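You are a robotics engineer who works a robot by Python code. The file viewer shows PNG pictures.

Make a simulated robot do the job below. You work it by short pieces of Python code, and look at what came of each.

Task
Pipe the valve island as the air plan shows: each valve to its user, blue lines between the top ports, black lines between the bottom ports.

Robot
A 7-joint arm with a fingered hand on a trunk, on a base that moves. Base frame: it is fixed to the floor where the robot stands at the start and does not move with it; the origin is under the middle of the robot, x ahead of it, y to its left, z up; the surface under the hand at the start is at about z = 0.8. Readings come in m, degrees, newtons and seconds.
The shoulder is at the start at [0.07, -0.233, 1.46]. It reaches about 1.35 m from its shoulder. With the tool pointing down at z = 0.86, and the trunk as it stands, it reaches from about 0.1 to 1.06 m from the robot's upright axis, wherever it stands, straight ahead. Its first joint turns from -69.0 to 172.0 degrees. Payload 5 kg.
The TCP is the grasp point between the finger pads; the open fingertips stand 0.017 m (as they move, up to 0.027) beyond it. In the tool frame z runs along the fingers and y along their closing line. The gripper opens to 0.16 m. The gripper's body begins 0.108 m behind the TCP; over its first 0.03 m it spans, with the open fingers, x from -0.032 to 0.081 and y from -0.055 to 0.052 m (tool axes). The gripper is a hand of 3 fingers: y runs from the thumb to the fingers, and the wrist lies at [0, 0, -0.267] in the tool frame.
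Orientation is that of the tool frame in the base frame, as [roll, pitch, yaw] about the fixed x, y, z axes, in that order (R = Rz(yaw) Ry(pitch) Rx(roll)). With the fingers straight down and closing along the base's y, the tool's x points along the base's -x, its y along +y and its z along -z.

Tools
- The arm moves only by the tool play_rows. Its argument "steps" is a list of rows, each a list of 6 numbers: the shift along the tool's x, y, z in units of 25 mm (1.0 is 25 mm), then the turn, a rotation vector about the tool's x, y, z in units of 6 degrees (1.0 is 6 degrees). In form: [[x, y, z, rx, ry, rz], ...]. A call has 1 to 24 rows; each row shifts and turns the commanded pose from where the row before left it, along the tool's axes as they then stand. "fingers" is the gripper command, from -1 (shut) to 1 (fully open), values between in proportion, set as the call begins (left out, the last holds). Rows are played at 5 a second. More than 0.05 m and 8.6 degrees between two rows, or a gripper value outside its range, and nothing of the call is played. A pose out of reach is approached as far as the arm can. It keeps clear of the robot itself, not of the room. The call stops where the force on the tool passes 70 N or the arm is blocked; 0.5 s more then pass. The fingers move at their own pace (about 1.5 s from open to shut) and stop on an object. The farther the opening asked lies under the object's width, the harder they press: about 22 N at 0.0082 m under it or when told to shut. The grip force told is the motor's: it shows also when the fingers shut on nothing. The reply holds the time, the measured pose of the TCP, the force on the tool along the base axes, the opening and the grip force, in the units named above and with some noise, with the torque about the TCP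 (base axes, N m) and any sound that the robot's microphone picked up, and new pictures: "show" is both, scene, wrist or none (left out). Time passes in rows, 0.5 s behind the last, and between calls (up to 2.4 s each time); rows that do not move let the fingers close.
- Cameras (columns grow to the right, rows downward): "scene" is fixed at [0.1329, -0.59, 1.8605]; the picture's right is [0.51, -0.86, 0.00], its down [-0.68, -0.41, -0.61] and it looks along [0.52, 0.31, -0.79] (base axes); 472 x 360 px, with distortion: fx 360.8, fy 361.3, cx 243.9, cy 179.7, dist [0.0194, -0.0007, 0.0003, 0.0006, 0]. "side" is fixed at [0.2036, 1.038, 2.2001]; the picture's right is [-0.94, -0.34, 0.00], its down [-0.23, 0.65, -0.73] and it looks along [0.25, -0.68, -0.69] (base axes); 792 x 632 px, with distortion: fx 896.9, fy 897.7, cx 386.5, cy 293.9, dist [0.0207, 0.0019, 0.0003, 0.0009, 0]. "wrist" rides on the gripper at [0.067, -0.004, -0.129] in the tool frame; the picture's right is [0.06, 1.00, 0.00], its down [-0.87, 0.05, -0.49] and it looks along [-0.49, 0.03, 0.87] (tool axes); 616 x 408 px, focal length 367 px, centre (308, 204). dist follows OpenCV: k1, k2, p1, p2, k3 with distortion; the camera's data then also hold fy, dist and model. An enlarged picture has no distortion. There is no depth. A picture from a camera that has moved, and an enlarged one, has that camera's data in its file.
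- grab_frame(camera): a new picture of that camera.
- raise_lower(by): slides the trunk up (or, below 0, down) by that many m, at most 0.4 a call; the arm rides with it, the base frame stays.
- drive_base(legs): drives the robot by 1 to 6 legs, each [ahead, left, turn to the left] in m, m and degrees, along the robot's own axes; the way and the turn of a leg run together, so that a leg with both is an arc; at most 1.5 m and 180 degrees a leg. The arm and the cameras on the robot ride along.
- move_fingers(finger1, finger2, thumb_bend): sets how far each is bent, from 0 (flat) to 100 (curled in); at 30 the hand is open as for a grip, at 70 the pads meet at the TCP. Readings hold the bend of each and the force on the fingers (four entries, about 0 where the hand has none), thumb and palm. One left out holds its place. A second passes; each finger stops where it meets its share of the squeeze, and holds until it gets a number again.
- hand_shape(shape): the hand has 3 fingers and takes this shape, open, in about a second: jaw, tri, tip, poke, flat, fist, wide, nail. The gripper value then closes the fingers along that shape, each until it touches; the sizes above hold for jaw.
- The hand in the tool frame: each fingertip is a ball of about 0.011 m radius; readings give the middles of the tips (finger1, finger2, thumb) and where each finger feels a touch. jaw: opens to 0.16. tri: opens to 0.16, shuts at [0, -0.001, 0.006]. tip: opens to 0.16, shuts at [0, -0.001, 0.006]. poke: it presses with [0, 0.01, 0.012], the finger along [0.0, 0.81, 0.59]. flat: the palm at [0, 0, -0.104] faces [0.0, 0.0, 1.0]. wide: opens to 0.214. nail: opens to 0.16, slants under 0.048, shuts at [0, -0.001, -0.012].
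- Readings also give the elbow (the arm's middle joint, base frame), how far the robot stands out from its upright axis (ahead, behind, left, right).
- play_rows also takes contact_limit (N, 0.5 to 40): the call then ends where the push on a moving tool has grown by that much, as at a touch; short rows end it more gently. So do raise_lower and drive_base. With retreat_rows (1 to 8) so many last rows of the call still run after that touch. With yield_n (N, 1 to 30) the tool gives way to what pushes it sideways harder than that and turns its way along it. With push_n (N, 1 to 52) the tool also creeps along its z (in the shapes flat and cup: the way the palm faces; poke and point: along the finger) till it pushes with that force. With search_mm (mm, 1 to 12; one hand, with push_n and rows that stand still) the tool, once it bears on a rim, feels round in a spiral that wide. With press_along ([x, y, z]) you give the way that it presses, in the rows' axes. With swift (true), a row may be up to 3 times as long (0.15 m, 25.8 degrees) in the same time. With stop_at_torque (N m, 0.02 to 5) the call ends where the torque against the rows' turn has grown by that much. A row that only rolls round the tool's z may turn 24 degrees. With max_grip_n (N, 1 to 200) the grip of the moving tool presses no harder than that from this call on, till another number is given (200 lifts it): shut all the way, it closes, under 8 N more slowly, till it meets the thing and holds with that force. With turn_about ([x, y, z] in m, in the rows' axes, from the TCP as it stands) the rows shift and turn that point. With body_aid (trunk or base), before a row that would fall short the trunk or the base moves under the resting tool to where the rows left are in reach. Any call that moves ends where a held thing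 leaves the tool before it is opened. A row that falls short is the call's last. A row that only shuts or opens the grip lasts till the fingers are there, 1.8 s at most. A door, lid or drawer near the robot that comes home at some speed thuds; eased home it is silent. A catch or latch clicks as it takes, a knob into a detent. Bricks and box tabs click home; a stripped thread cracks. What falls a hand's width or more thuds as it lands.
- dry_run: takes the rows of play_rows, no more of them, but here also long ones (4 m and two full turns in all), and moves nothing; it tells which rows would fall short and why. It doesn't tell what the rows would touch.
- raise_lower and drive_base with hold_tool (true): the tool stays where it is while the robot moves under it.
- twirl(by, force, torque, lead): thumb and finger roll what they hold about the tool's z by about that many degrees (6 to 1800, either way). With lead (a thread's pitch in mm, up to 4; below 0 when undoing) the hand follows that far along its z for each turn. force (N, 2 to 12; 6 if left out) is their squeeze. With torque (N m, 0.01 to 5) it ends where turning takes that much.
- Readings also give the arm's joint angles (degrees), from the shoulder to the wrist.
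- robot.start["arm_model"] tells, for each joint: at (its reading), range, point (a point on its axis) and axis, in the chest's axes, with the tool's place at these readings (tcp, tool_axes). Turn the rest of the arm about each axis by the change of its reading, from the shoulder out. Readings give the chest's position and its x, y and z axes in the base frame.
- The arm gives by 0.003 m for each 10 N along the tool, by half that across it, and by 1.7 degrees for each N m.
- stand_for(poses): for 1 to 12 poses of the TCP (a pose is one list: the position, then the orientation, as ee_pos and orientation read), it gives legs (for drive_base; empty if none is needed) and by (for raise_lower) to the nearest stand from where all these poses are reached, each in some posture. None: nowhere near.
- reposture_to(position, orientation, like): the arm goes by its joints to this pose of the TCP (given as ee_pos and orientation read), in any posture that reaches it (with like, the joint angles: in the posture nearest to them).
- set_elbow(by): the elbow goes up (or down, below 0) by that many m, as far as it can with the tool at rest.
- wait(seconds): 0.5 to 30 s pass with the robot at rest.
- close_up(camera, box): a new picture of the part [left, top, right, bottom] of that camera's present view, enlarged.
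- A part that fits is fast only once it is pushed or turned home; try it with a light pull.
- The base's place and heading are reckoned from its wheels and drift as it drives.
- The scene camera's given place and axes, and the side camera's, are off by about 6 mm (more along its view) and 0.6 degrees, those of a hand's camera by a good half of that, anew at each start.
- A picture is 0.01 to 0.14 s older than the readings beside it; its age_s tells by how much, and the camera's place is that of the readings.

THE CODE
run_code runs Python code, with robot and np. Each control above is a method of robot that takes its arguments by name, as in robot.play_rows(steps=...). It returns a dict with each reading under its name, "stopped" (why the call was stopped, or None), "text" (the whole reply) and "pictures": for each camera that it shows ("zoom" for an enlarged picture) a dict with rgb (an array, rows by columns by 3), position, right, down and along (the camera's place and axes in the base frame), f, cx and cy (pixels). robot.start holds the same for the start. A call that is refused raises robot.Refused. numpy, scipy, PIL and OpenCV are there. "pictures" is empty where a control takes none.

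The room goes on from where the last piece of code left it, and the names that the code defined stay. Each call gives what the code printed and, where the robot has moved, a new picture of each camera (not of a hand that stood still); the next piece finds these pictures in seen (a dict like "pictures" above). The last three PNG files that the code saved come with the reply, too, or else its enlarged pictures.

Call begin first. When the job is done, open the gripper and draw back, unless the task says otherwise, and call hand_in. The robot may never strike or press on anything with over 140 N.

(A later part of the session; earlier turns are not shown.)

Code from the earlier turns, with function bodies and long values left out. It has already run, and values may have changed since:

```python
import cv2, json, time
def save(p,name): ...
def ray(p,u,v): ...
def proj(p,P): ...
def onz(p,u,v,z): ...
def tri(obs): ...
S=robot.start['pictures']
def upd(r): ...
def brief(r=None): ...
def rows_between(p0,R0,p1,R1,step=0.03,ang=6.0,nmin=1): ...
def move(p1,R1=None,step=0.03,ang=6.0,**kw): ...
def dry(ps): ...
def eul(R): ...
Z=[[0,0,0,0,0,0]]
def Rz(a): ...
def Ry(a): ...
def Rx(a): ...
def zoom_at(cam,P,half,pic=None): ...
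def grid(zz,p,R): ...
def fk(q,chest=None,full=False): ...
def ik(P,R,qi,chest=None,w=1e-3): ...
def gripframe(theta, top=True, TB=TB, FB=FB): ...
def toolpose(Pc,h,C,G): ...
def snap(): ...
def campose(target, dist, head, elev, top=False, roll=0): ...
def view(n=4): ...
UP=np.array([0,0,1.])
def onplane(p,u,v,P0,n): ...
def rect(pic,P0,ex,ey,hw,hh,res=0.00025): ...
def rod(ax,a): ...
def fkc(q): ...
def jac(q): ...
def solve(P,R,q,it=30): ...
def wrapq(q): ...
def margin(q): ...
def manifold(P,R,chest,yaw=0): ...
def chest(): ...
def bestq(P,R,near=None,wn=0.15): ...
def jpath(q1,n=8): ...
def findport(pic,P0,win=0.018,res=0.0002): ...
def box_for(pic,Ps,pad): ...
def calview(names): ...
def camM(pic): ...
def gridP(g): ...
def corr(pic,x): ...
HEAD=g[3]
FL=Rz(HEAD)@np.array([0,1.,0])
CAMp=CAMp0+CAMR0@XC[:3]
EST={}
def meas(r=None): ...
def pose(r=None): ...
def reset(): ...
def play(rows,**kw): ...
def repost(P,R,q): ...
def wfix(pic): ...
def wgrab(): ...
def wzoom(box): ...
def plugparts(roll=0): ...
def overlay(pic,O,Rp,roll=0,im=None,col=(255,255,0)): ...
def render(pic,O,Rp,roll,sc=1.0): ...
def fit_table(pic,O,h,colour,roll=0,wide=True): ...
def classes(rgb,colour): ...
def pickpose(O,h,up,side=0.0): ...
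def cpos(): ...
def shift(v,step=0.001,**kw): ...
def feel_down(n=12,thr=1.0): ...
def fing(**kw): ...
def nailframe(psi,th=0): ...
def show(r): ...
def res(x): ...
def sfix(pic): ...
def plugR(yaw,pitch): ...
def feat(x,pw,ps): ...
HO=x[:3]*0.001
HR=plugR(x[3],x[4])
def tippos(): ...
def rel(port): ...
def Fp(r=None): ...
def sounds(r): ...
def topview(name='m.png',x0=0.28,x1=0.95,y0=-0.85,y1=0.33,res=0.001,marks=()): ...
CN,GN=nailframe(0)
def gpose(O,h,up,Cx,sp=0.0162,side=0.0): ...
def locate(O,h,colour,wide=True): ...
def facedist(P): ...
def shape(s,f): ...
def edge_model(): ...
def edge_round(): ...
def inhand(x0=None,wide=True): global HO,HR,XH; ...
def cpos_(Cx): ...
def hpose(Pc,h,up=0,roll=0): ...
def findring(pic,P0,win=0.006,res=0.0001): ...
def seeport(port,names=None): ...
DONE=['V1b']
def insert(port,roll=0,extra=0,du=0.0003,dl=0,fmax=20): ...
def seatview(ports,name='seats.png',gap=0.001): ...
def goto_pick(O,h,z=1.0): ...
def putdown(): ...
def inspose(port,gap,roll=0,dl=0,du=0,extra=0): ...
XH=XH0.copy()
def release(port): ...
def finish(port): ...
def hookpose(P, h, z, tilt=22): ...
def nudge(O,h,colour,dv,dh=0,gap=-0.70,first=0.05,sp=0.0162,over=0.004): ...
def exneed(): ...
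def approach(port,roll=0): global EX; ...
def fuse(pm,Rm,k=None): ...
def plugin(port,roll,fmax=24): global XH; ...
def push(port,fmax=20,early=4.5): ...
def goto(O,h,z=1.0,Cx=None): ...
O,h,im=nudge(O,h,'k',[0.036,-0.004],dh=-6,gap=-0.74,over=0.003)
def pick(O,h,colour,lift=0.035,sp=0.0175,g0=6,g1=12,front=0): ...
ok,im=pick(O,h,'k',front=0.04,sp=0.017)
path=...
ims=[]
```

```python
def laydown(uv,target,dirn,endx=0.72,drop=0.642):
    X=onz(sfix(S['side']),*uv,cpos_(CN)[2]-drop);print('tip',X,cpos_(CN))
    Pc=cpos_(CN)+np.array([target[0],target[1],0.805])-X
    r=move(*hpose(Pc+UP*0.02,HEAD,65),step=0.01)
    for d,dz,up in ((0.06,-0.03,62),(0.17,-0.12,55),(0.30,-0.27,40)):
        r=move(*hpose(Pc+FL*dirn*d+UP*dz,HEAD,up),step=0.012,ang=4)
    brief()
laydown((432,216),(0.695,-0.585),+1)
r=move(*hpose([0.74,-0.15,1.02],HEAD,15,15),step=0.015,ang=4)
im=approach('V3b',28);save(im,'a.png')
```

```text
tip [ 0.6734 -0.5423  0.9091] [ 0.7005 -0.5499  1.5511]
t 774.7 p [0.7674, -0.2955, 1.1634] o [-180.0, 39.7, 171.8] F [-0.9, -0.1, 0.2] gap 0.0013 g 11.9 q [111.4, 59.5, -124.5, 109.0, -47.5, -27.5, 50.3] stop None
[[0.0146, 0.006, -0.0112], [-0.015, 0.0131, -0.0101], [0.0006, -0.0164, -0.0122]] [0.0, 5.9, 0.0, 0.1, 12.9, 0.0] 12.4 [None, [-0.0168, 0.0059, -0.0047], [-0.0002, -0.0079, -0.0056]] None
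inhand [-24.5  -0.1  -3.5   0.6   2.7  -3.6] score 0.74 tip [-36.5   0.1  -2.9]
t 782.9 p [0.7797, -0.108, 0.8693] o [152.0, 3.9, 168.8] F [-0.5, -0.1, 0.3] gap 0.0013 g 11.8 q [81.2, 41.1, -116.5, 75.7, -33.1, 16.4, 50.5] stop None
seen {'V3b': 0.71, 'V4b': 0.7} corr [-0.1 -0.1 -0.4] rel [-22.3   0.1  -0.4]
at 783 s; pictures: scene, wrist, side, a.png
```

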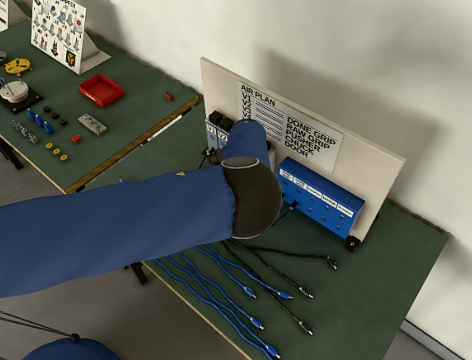

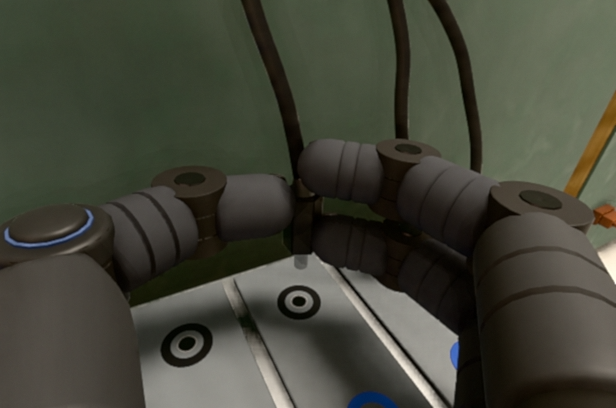

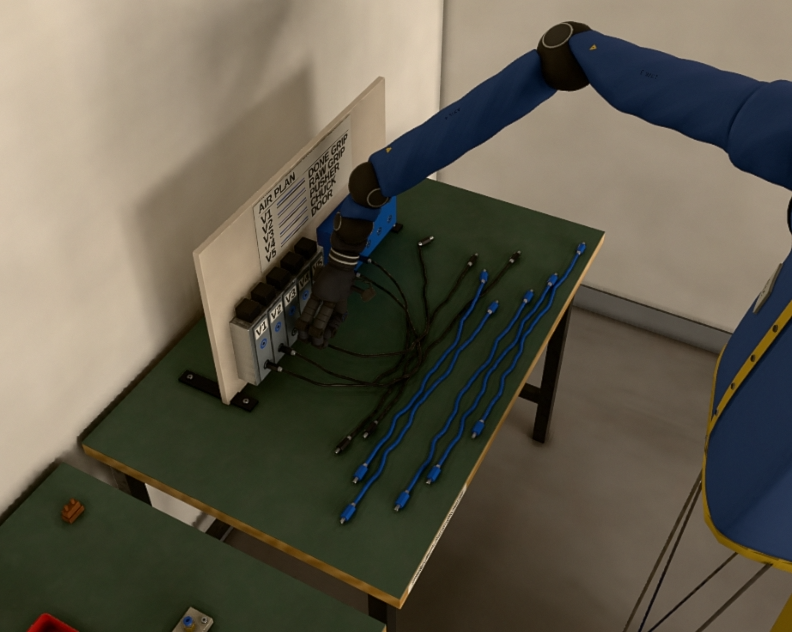

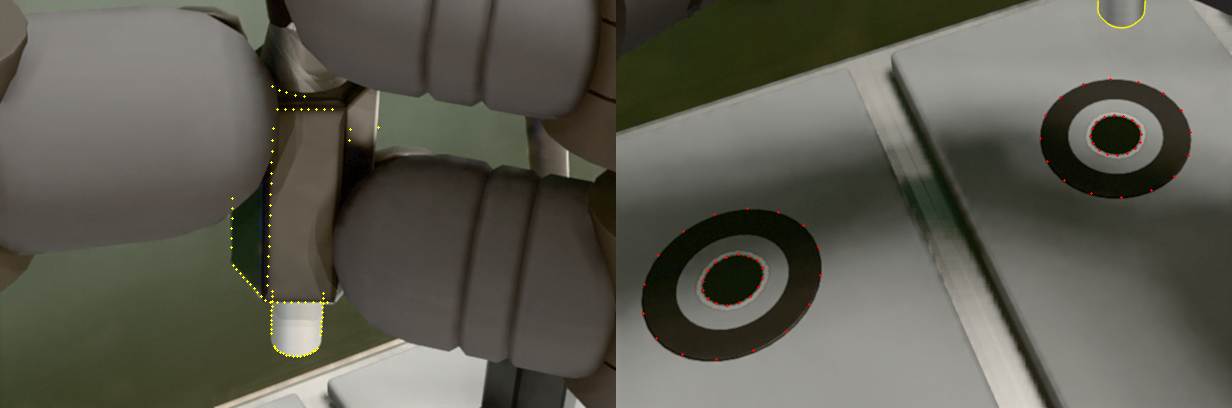

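```python
def temper(z0=-0.0013,k=0.6):
    global HO
    if XH[4]<2: return
    tip=HO+HR[:,0]*0.012;d=tip-CAMp;dz=k*(z0-tip[2]);HO=HO+d/d[2]*dz;print('tempered',round(dz*1000,1))
def plugin(port,roll,fmax=24):
    temper()
    ok=insert(port,roll,exneed(),fmax=fmax,du=0)
    if ok: return finish(port)
    save(wzoom([240,172,368,300]),'fail.png');return False
if plugin('V3b',28): seatview(['V2b','V3b']);topview()
```

```text
tempered 1.0
seen {'V3b': 0.7, 'V4b': 0.69} corr [-0.4 -1.2 -0. ] rel [-12.3  -1.2  -0. ]
0:-1,-0,0 1:-0,-1,0 2:0,0,1 3:-2,1,0 4:-3,-0,0 5:-4,1,2 6:-4,1,1 7:-6,0,1 8:-5,0,0 9:-7,-1,2 10:-9,0,1 11:-10,0,2 12:-11,-1,2 13:-13,-1,2 14:-12,-1,0 15:-11,-1,-0 16:-12,-1,-0['heard: snap']
[0.1, 9.1, 0.0, 0.0, 14.0, 0.0] [0.0, -0.11, 0.01] [None, [-0.0197, 0.0061, -0.004], [-0.0001, -0.0083, -0.0059]] [16. -0.  1.]
pull [-7.9, -4.7, -3.0, -1.7, 2.2, 4.2, 6.6] True []
seat [10.4 -0.   1. ] [ 5.3  1.  -1.5]
[0.0, 0.2, 0.0, 0.1, 0.0, 0.1] [ 0.3  0.3 -0.1] []
[-1.  -0.7 -0.7] []
at 803 s; pictures: scene, wrist, side, seats.png, m.png
```

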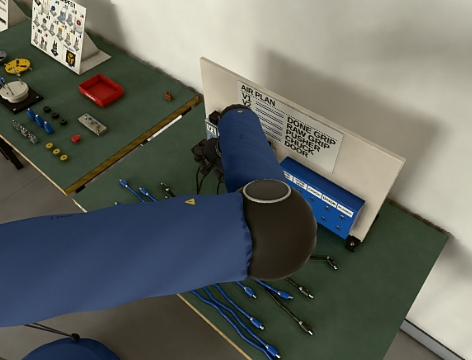

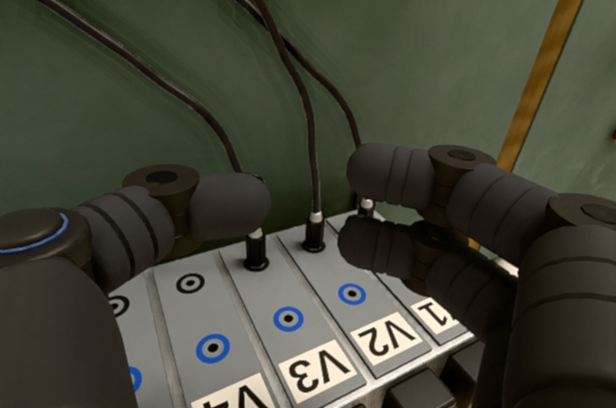

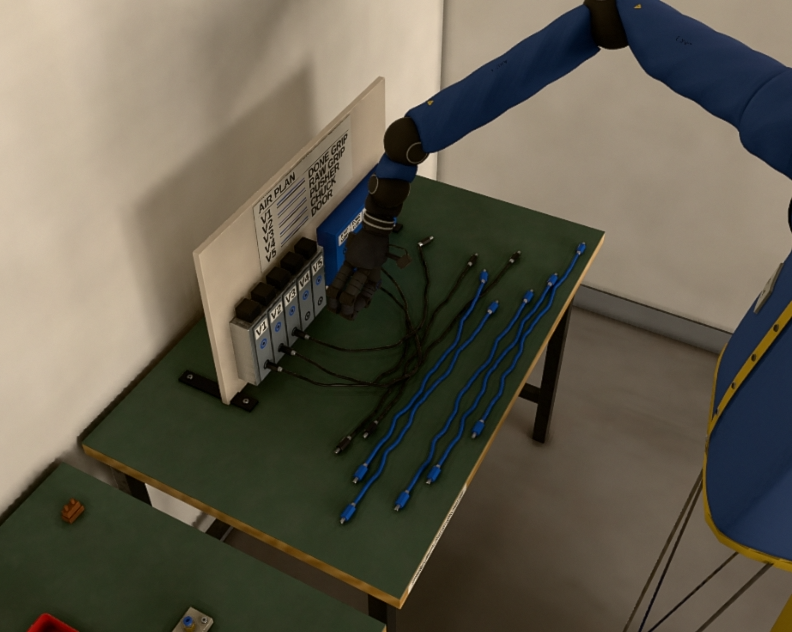

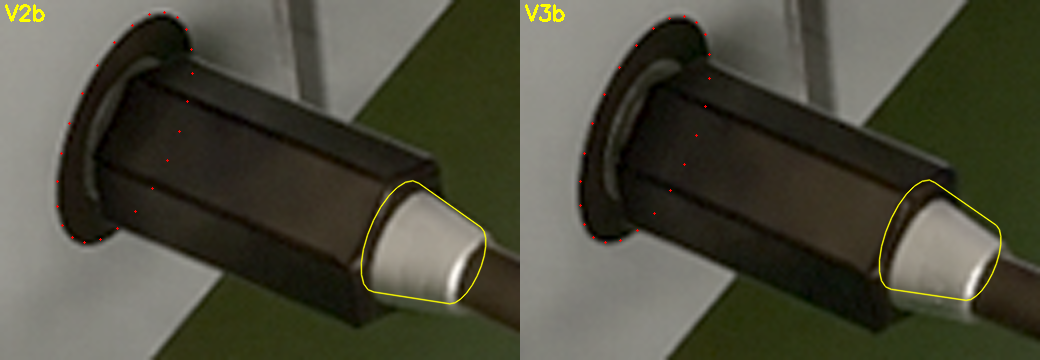

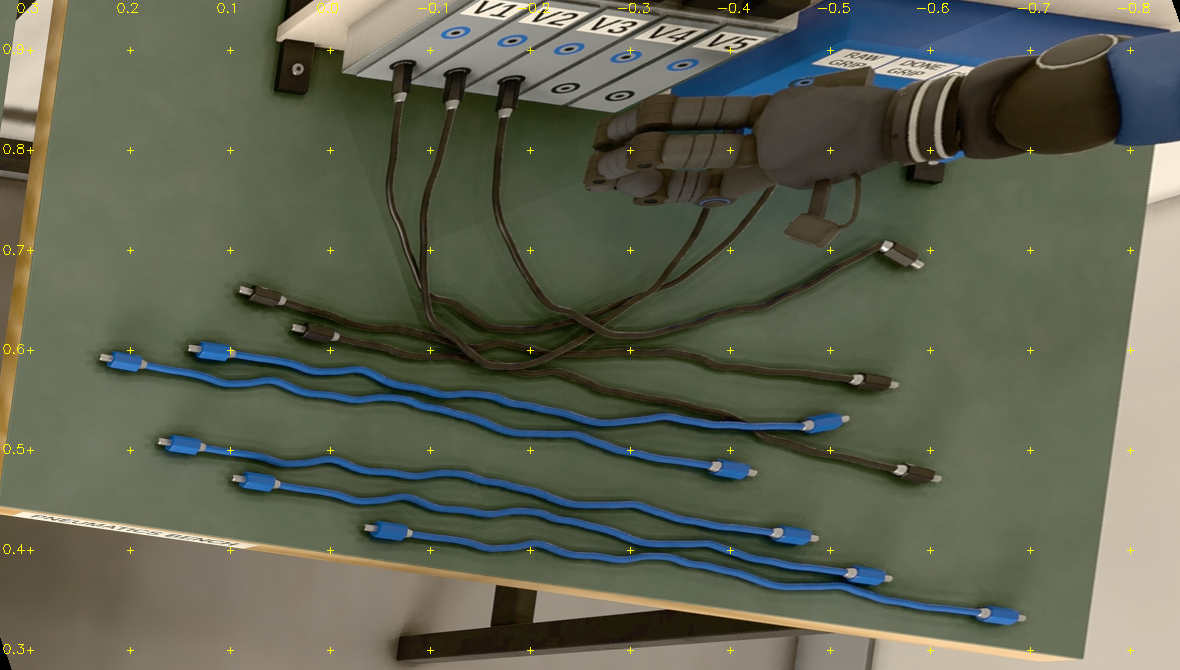

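```python
brief()
topview()
```

```text
t 802.9 p [0.7078, -0.1141, 0.9714] o [152.0, 4.2, 169.0] F [-0.3, 0.0, -0.4] gap 0.0259 g 0.1 q [87.9, 51.1, -113.9, 93.5, -39.7, 10.4, 53.7] stop None
at 803 s; pictures: m.png
```

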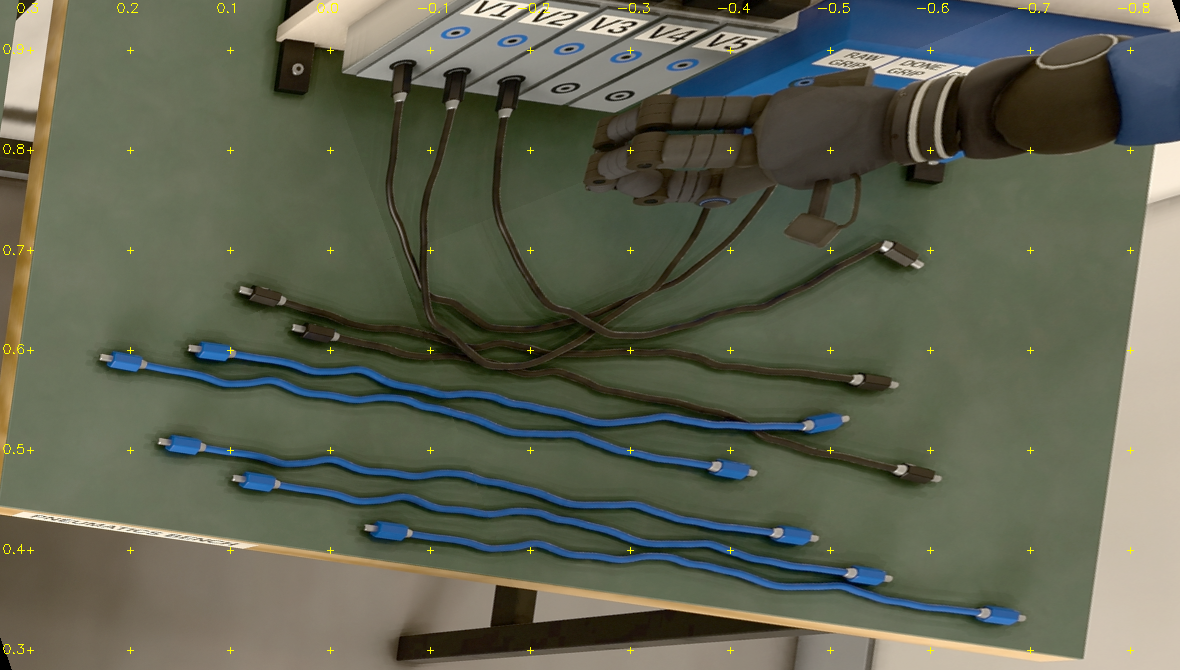

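```python
p,R=pose()
move([0.68,-0.08,1.03],R)
O=np.array([0.658,0.08]);h=77
goto(O,h,1.02)
O,h,im=nudge(O,h,'k',(0.035,-0.006))
save(im,'n.png');print(O,h)
```

```text
[104.1, 21.7, -127.9, 98.9, -56.0, 7.9, -1.9] [0. 0. 0.]
plug [0.6574 0.0806 0.807 ] 74.1 [0.89 0.75]
F [-0.2, -0.3, -0.1] [0.0, 0.0, 0.1, 0.0, 0.0, 0.1]
plug [0.687  0.0725 0.807 ] 65.7 [0.86 0.74]
[0.687  0.0725 0.807 ] 65.70832622582465
at 821 s; pictures: scene, wrist, side, n.png
```

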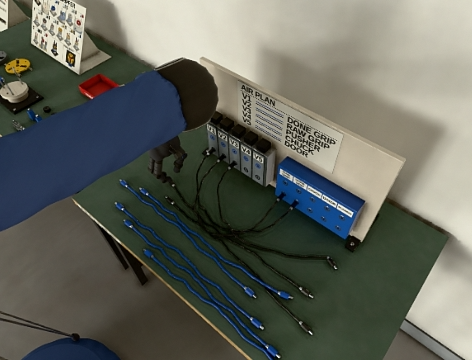

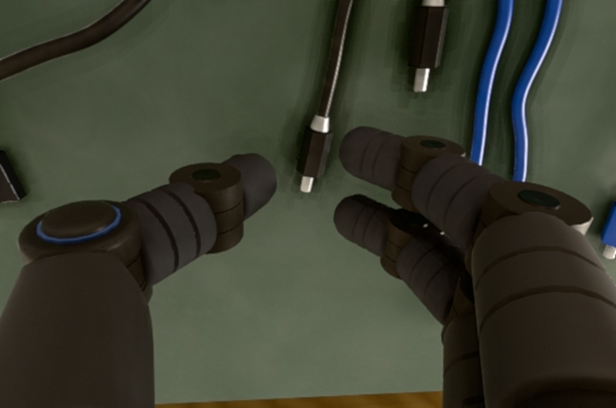

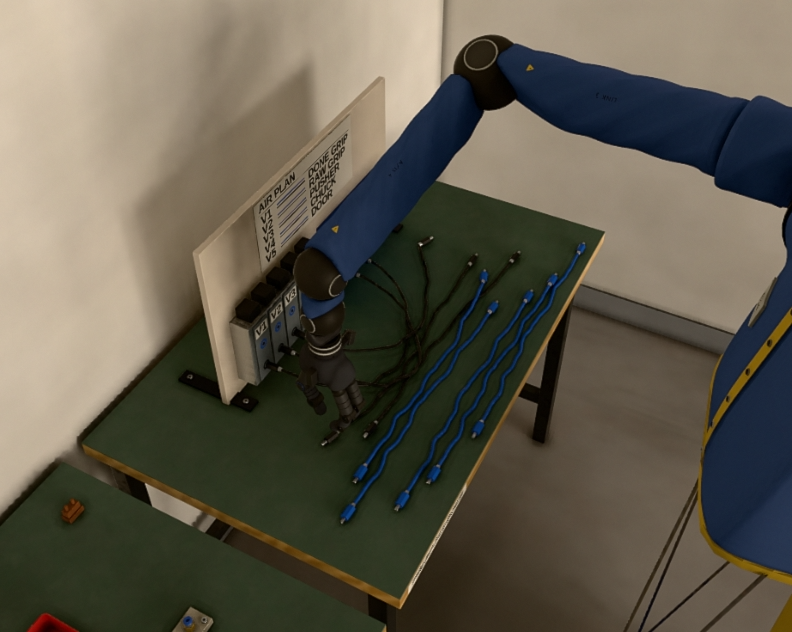

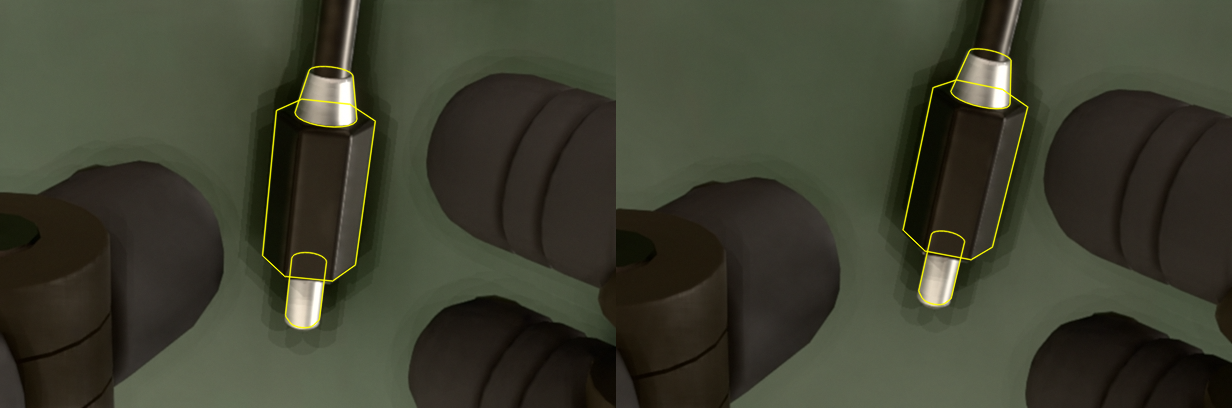

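```python
ok,im=pick(O,h,'k');print(ok);save(im,'p.png')
```

```text
plug [0.6878 0.0718 0.807 ] 65.9 [0.83 0.75]
plug [0.6867 0.0714 0.807 ] 65.9 [0.8  0.74]
down 5 [0.6792 0.0566 0.8109] [1.1, 0.2, 0.1, 0.0, 0.1, 0.0] [-1.1, 0.3, 1.0] [[0.0183, 0.0168, -0.0013], None, None]
[[0.0146, 0.0066, -0.0103], [-0.0156, 0.0146, -0.0115], [-0.0001, -0.0181, -0.0135]] [0.5, 2.6, 0.1, 0.0, 6.1, 0.0] 5.3 [[0.0151, 0.0067, -0.0014], [-0.0156, 0.0071, -0.0078], [0.001, -0.0091, -0.0093]] None
[[0.0156, 0.0072, -0.01], [-0.0153, 0.0134, -0.0111], [-0.0003, -0.0161, -0.0133]] [0.0, 5.6, 0.0, 0.1, 11.9, 0.0] 12.0 [None, [-0.019, 0.006, -0.0028], [-0.0008, -0.0081, -0.0058]] None
inhand [-24.8   0.2  -2.5   1.7   4.2  -5. ] score 0.67 tip [-36.7   0.5  -1.6]
True
at 838 s; pictures: scene, wrist, side, p.png
```

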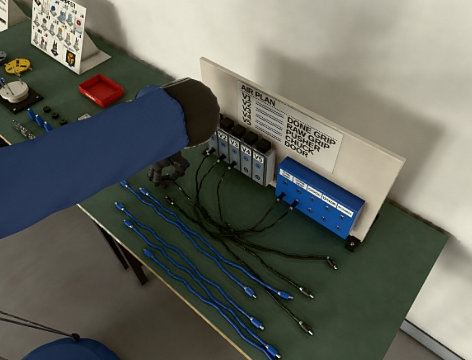

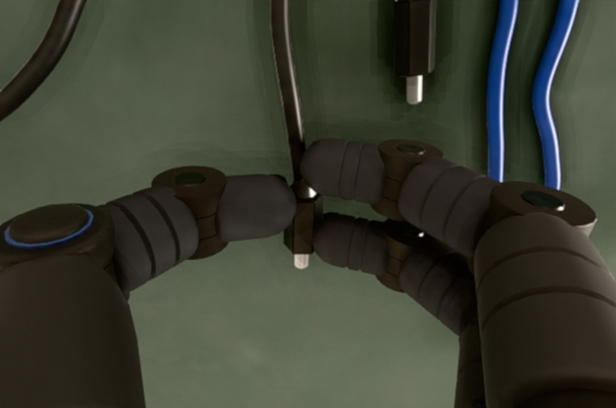

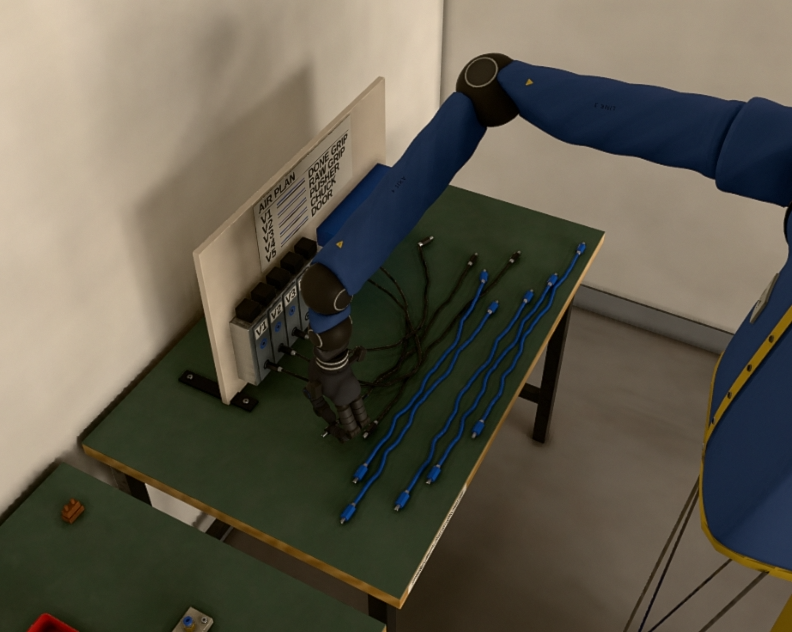

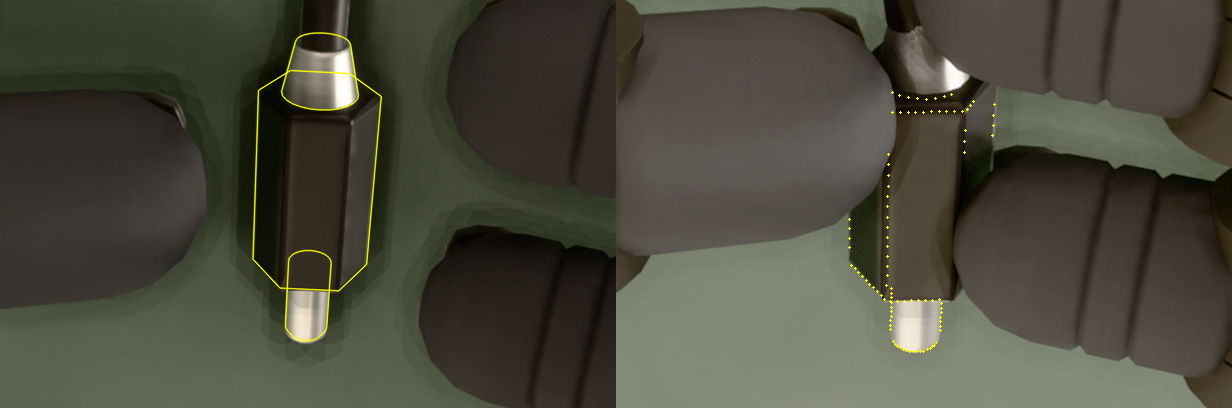

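```python
LP=[hpose([0.74,0.27,0.86],78),hpose([0.72,0.36,1.05],60,20),hpose([0.70,0.34,1.30],25,45),hpose([0.70,0.18,1.45],HEAD,60),hpose([0.68,0.12,1.55],HEAD,65)]
print(dry(LP)[:300])
for ps in LP[:3]:
    r=move(*ps,step=0.015,ang=4,contact_limit=4);brief()
    if r['stopped']: break
```

```text
every row is in reach
fingertips at the last pose, as now bent (base frame): [[0.674, 0.132, 1.528], [0.686, 0.136, 1.556], [0.674, 0.109, 1.543]]
t 847.7 p [0.7388, 0.2628, 0.8466] o [-179.9, -0.1, -102.4] F [0.4, -0.6, 0.8] gap 0.0018 g 12.6 q [83.8, -1.2, -121.4, 60.8, -59.3, 8.7, -11.3] stop None
t 856.7 p [0.7185, 0.3577, 1.0358] o [-179.7, 19.7, -119.9] F [-0.9, -0.8, -0.4] gap 0.0018 g 12.2 q [90.0, 8.9, -105.9, 83.9, -55.3, -4.1, 14.8] stop None
t 868.0 p [0.7023, 0.3437, 1.2842] o [-179.4, 44.8, -154.7] F [-0.3, -0.5, -0.7] gap 0.0014 g 11.6 q [100.8, 14.4, -96.0, 108.3, -66.6, -33.2, 65.0] stop None
at 868 s; pictures: scene, wrist, side
```

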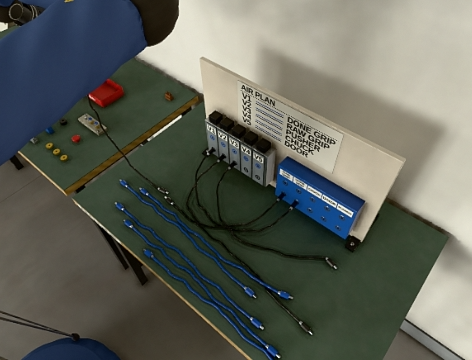

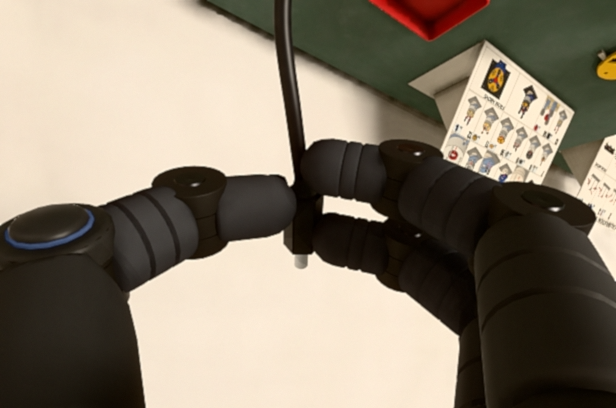

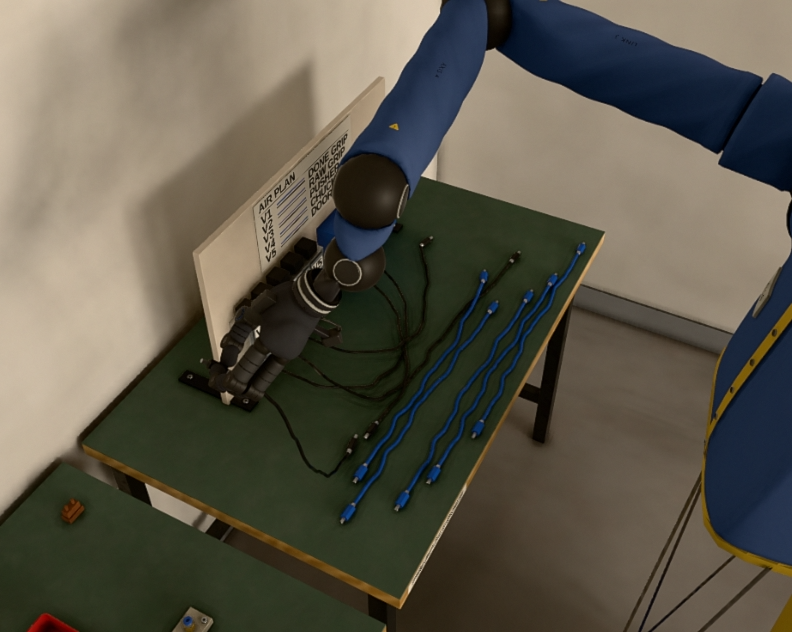

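```python
for ps in LP[3:]+[hpose([0.63,-0.52,1.55],HEAD,65)]:
    r=move(*ps,step=0.015,ang=4);brief()
    if r['stopped']: break
upd(robot.wait(seconds=2))
S['side']=robot.grab_frame(camera='side')['pictures']['side']
```

```text
t 871.7 p [0.7057, 0.1823, 1.4353] o [-179.6, 60.1, 172.1] F [-0.8, 0.2, -0.8] gap 0.0014 g 11.8 q [136.0, 5.1, -123.0, 117.7, -72.7, -25.3, 117.8] stop None
t 873.9 p [0.6864, 0.121, 1.5376] o [-179.3, 65.1, 172.4] F [-0.8, -0.7, 0.1] gap 0.0014 g 12.2 q [144.2, 12.5, -122.0, 122.7, -73.8, -24.5, 114.0] stop None
t 883.9 p [0.6379, -0.5194, 1.5387] o [-179.4, 65.0, 172.2] F [0.2, 0.3, -0.3] gap 0.0012 g 12.2 q [142.7, 91.9, -112.2, 117.2, -61.3, -22.0, 25.0] stop None
at 886 s; pictures: scene, wrist, side
```

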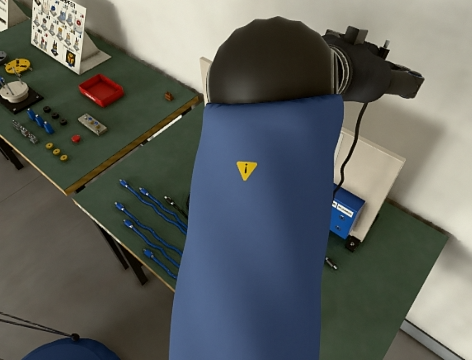

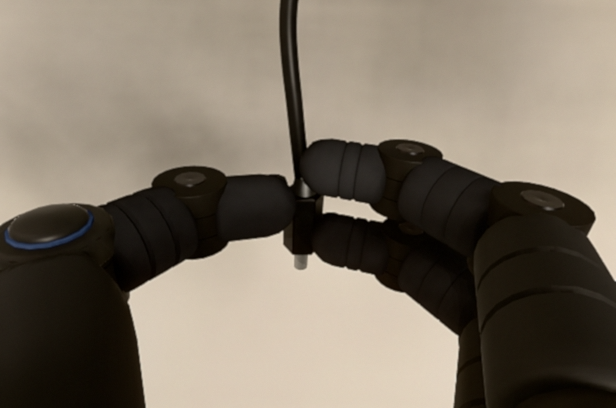

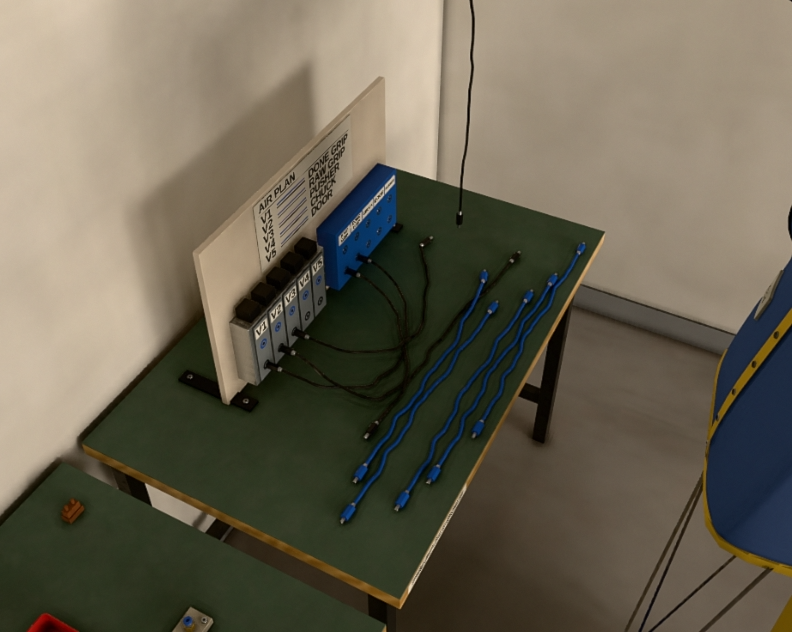

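```python
laydown((459,226),(0.585,-0.66),+1)
r=move(*hpose([0.73,-0.17,1.02],HEAD,15,15),step=0.015,ang=4);brief()
im=approach('V4b',28);save(im,'a.png')
```

```text
tip [ 0.6039 -0.529   0.9081] [ 0.6297 -0.5195  1.5501]
t 900.0 p [0.6556, -0.3524, 1.1636] o [-179.9, 40.3, 171.7] F [-0.2, -0.5, 0.1] gap 0.0011 g 11.4 q [114.9, 74.1, -125.4, 120.5, -49.8, -31.3, 44.9] stop None
t 903.9 p [0.7254, -0.1651, 1.0058] o [165.0, 15.1, 171.8] F [-0.9, -1.0, 0.0] gap 0.0011 g 12.3 q [95.8, 51.6, -118.6, 99.1, -44.8, -3.7, 52.1] stop None
[[0.0156, 0.0072, -0.01], [-0.0153, 0.0134, -0.0111], [-0.0003, -0.0161, -0.0133]] [0.0, 6.0, 0.0, 0.0, 12.5, 0.0] 11.6 [None, [-0.0172, 0.0058, -0.0049], [-0.0003, -0.0066, -0.0052]] None
inhand [-24.4  -0.1  -3.7   0.2   2.1  -4.1] score 0.73 tip [-36.4  -0.1  -3.3]
t 908.2 p [0.7727, -0.1605, 0.8697] o [151.9, 4.3, 169.3] F [-0.5, 0.7, 1.4] gap 0.0011 g 12.1 q [81.6, 44.6, -116.1, 75.6, -34.2, 18.4, 46.7] stop None
seen {'V4b': 0.72, 'V5b': 0.69} corr [0.4 0.1 0.3] rel [-21.5   0.    0.3]
at 908 s; pictures: scene, wrist, side, a.png
```

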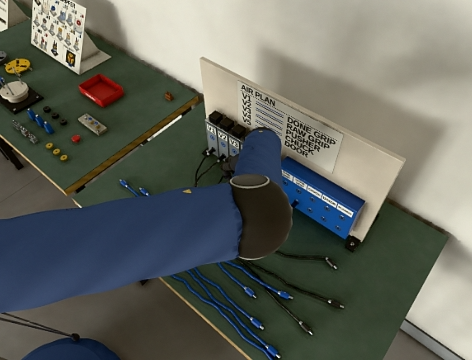

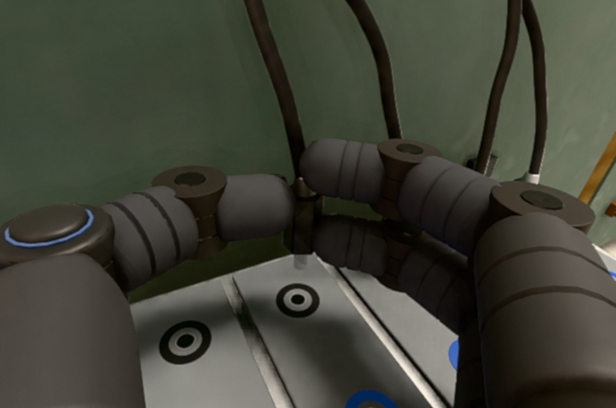

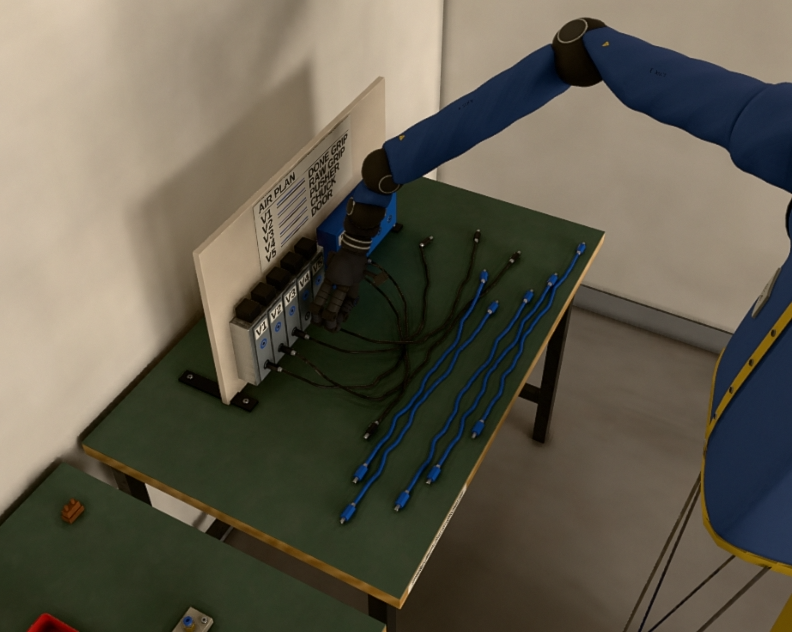

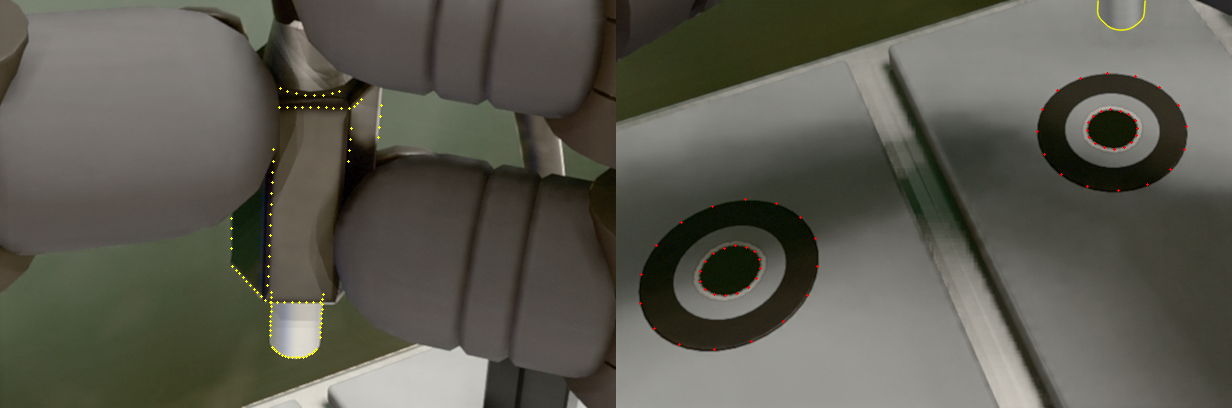

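```python
ok=plugin('V4b',28);print(ok,DONE)
```

```text
tempered 1.2
seen {'V4b': 0.71, 'V5b': 0.69} corr [-0.   0.5 -0.3] rel [-12.1   0.5  -0.3]
-0:-0,0,0 1:-0,0,-0 2:0,1,-0 3:-1,2,-0 4:-2,2,-0 5:-2,1,0 6:-4,1,-0 7:-4,0,0 8:-4,1,0 9:-5,1,0 10:-8,0,1 11:-9,2,0 12:-10,-1,-0 13:-12,0,2 14:-13,1,1 15:-11,0,1 16:-12,-0,1['heard: snap']
[0.1, 9.8, 0.1, 0.1, 12.9, 0.1] [0.0, -0.14, 0.05] [None, [-0.0187, 0.008, -0.0039], [-0.0001, -0.0071, -0.0064]] [16.   0.7  0. ]
pull [-9.6, -6.5, -3.6, 1.1, 3.8, 6.1] True []
seat [11.4  0.7  0. ] [ 2.8 -0.1  0.3]
[0.0, 0.1, 0.1, 0.0, 0.0, 0.0] [ 0.8  0.  -0. ] []
[-0.2  0.2  0.2] []
True ['V1b', 'U1b', 'V2b', 'U2b', 'V3b', 'V4b']
at 928 s; pictures: scene, wrist, side, 1045_zoom.png
```

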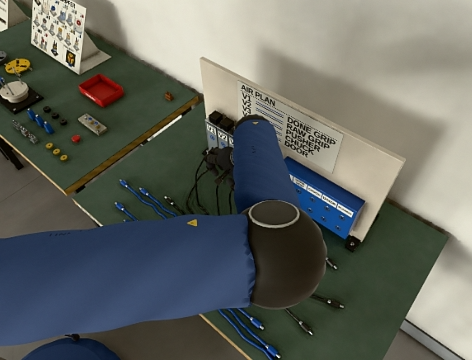

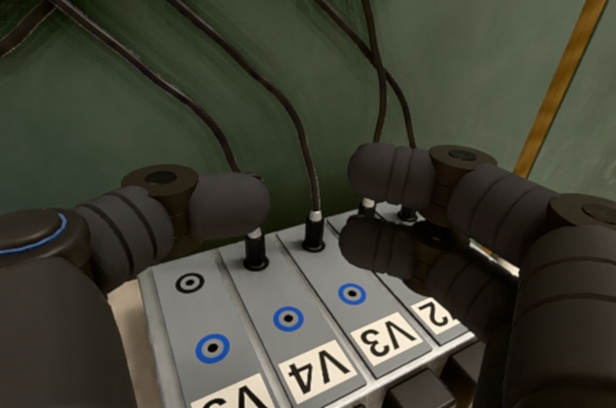

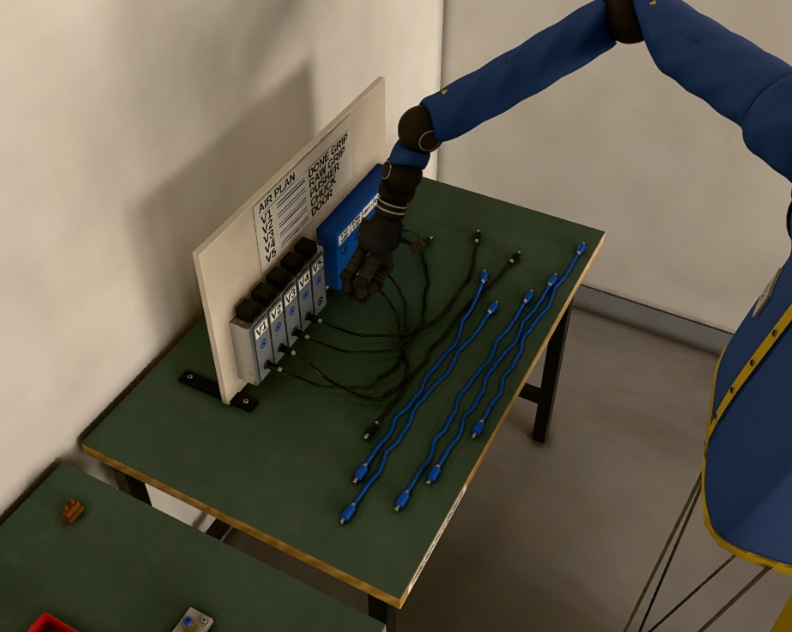

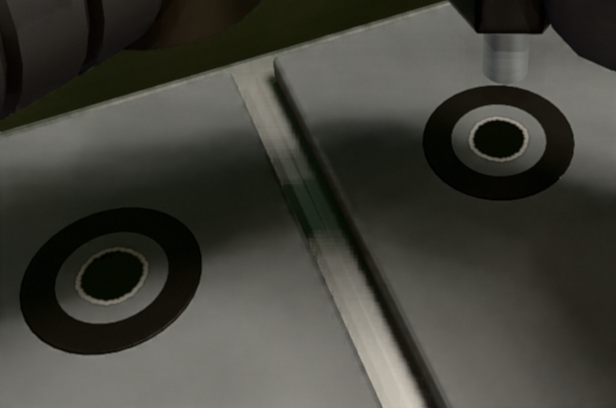

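```python
topview()
```

```text
at 928 s; pictures: m.png
```

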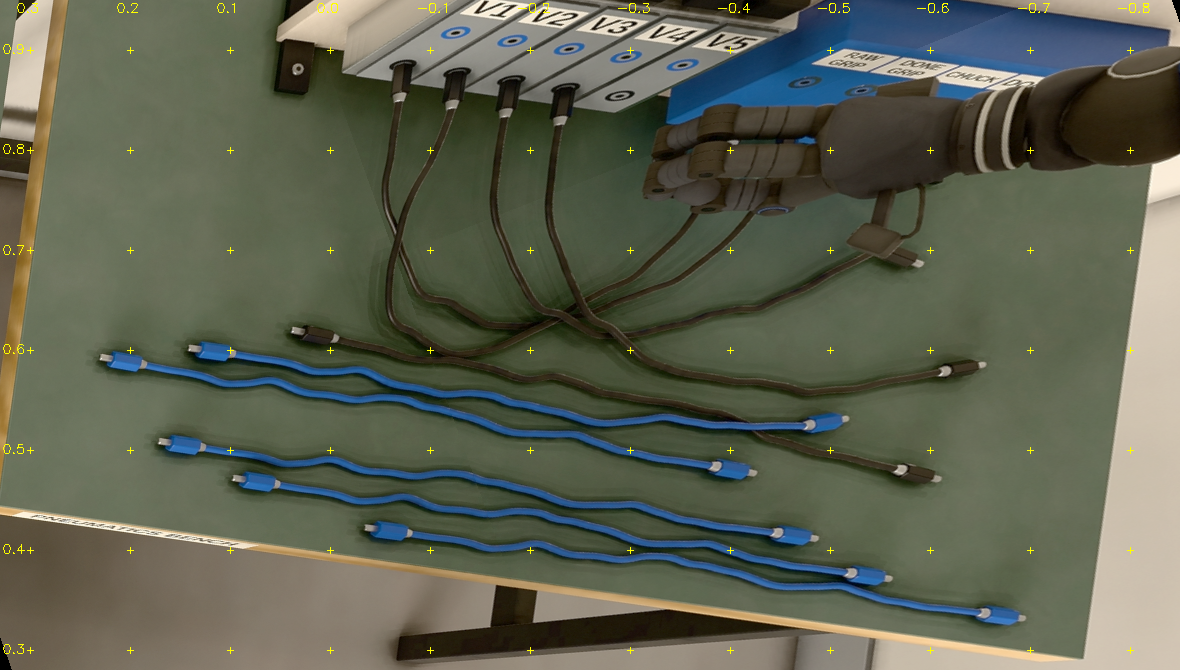

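```python
O=np.array([0.584,-0.645]);h=-80
goto(O,h,1.0)
ok,im=pick(O,h,'k');print(ok);save(im,'p.png')
```

```text
[94.1, 70.1, -116.7, 75.9, -67.9, 6.3, 86.6] [-0.    -0.001  0.   ]
plug [ 0.5827 -0.6367  0.807 ] -80.5 [0.79 0.68]
plug [ 0.583  -0.6377  0.807 ] -80.7 [0.74 0.65]
down 6 [ 0.5803 -0.6212  0.8099] [1.2, 0.6, 0.0, 0.1, 0.7, 0.0] [0.2, -0.3, 2.2] [[0.0168, 0.0191, -0.0024], [-0.012, 0.0185, -0.0005], [-0.0002, -0.0251, -0.0013]]
[[0.015, 0.0065, -0.0122], [-0.015, 0.0168, -0.0121], [-0.0006, -0.0194, -0.0126]] [1.6, 2.3, 0.1, 0.0, 6.2, 0.0] 4.9 [[0.0155, 0.0072, -0.0005], [-0.0155, 0.0088, -0.0079], [0.0011, -0.0114, -0.0077]] None
[[0.0144, 0.0049, -0.0107], [-0.0151, 0.0129, -0.0124], [0.0002, -0.0162, -0.0124]] [0.0, 5.2, 0.1, 0.0, 11.9, 0.0] 11.9 [None, [-0.0184, 0.0056, -0.0054], [0.0008, -0.0084, -0.006]] None
inhand [-25.6   0.1  -2.9   3.8   3.8  -0.7] score 0.67 tip [-37.6   0.9  -2.1]
True
at 945 s; pictures: scene, wrist, side, p.png
```

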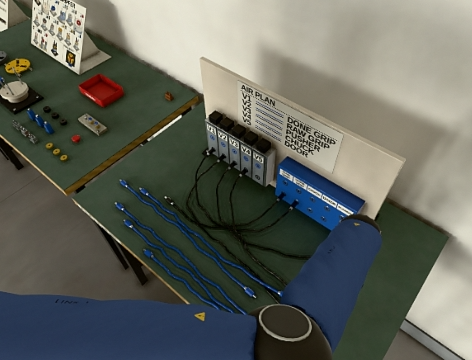

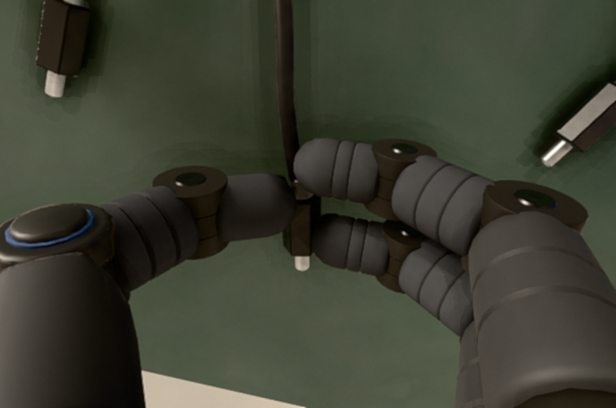

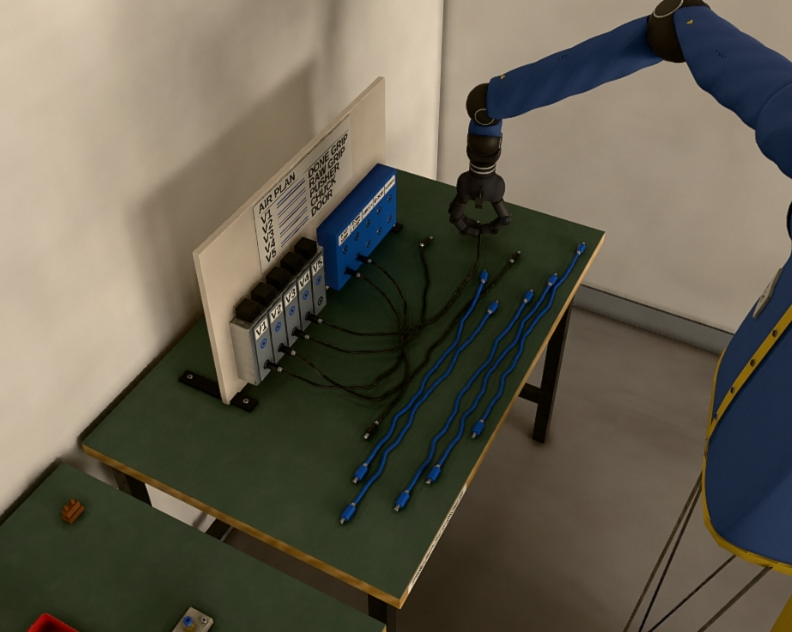

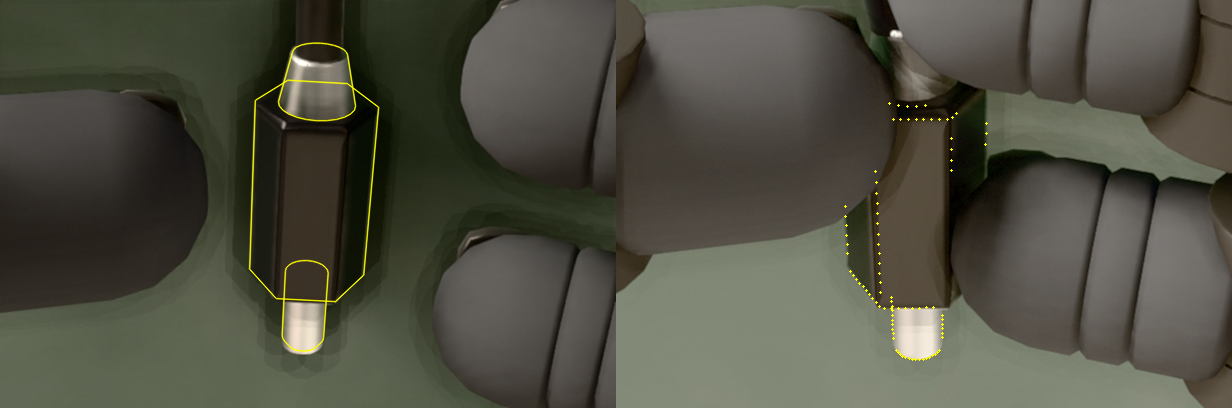

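```python
for ps in [hpose([0.60,-0.57,0.93],-60),hpose([0.67,-0.44,0.94],HEAD,0,15)]:
    r=move(*ps,step=0.015,ang=4);brief()
im=approach('U3b',28);save(im,'a.png')
```

```text
t 946.9 p [0.5975, -0.5634, 0.9178] o [179.7, 0.2, 120.0] F [-0.2, 0.6, -0.3] gap 0.0002 g 12.5 q [88.2, 66.2, -116.6, 77.7, -61.8, 4.6, 73.0] stop None
t 950.3 p [0.6617, -0.4363, 0.9301] o [164.9, 0.2, 171.9] F [-0.5, 0.0, -0.9] gap 0.0002 g 12.2 q [89.4, 60.6, -117.9, 76.9, -55.0, 19.1, 27.6] stop None
[[0.0152, 0.0051, -0.0103], [-0.0151, 0.0129, -0.0124], [0.0002, -0.0162, -0.0124]] [0.1, 5.3, 0.0, 0.0, 12.6, 0.1] 11.8 [None, [-0.0177, 0.0061, -0.0045], [-0.0002, -0.0076, -0.0059]] None
inhand [-26.1  -0.   -2.4   3.8   4.   -1.1] score 0.7 tip [-38.1   0.8  -1.6]
t 953.7 p [0.7322, -0.4259, 0.8734] o [151.9, 2.0, 166.8] F [0.2, 0.3, -0.3] gap 0.0004 g 12.2 q [80.2, 54.9, -115.0, 61.2, -42.4, 34.3, 29.3] stop None
seen {'U3b': 0.8, 'U4b': 0.8} corr [0.2 0.  0.9] rel [-21.9  -0.2   1.4]
at 954 s; pictures: scene, wrist, side, a.png
```

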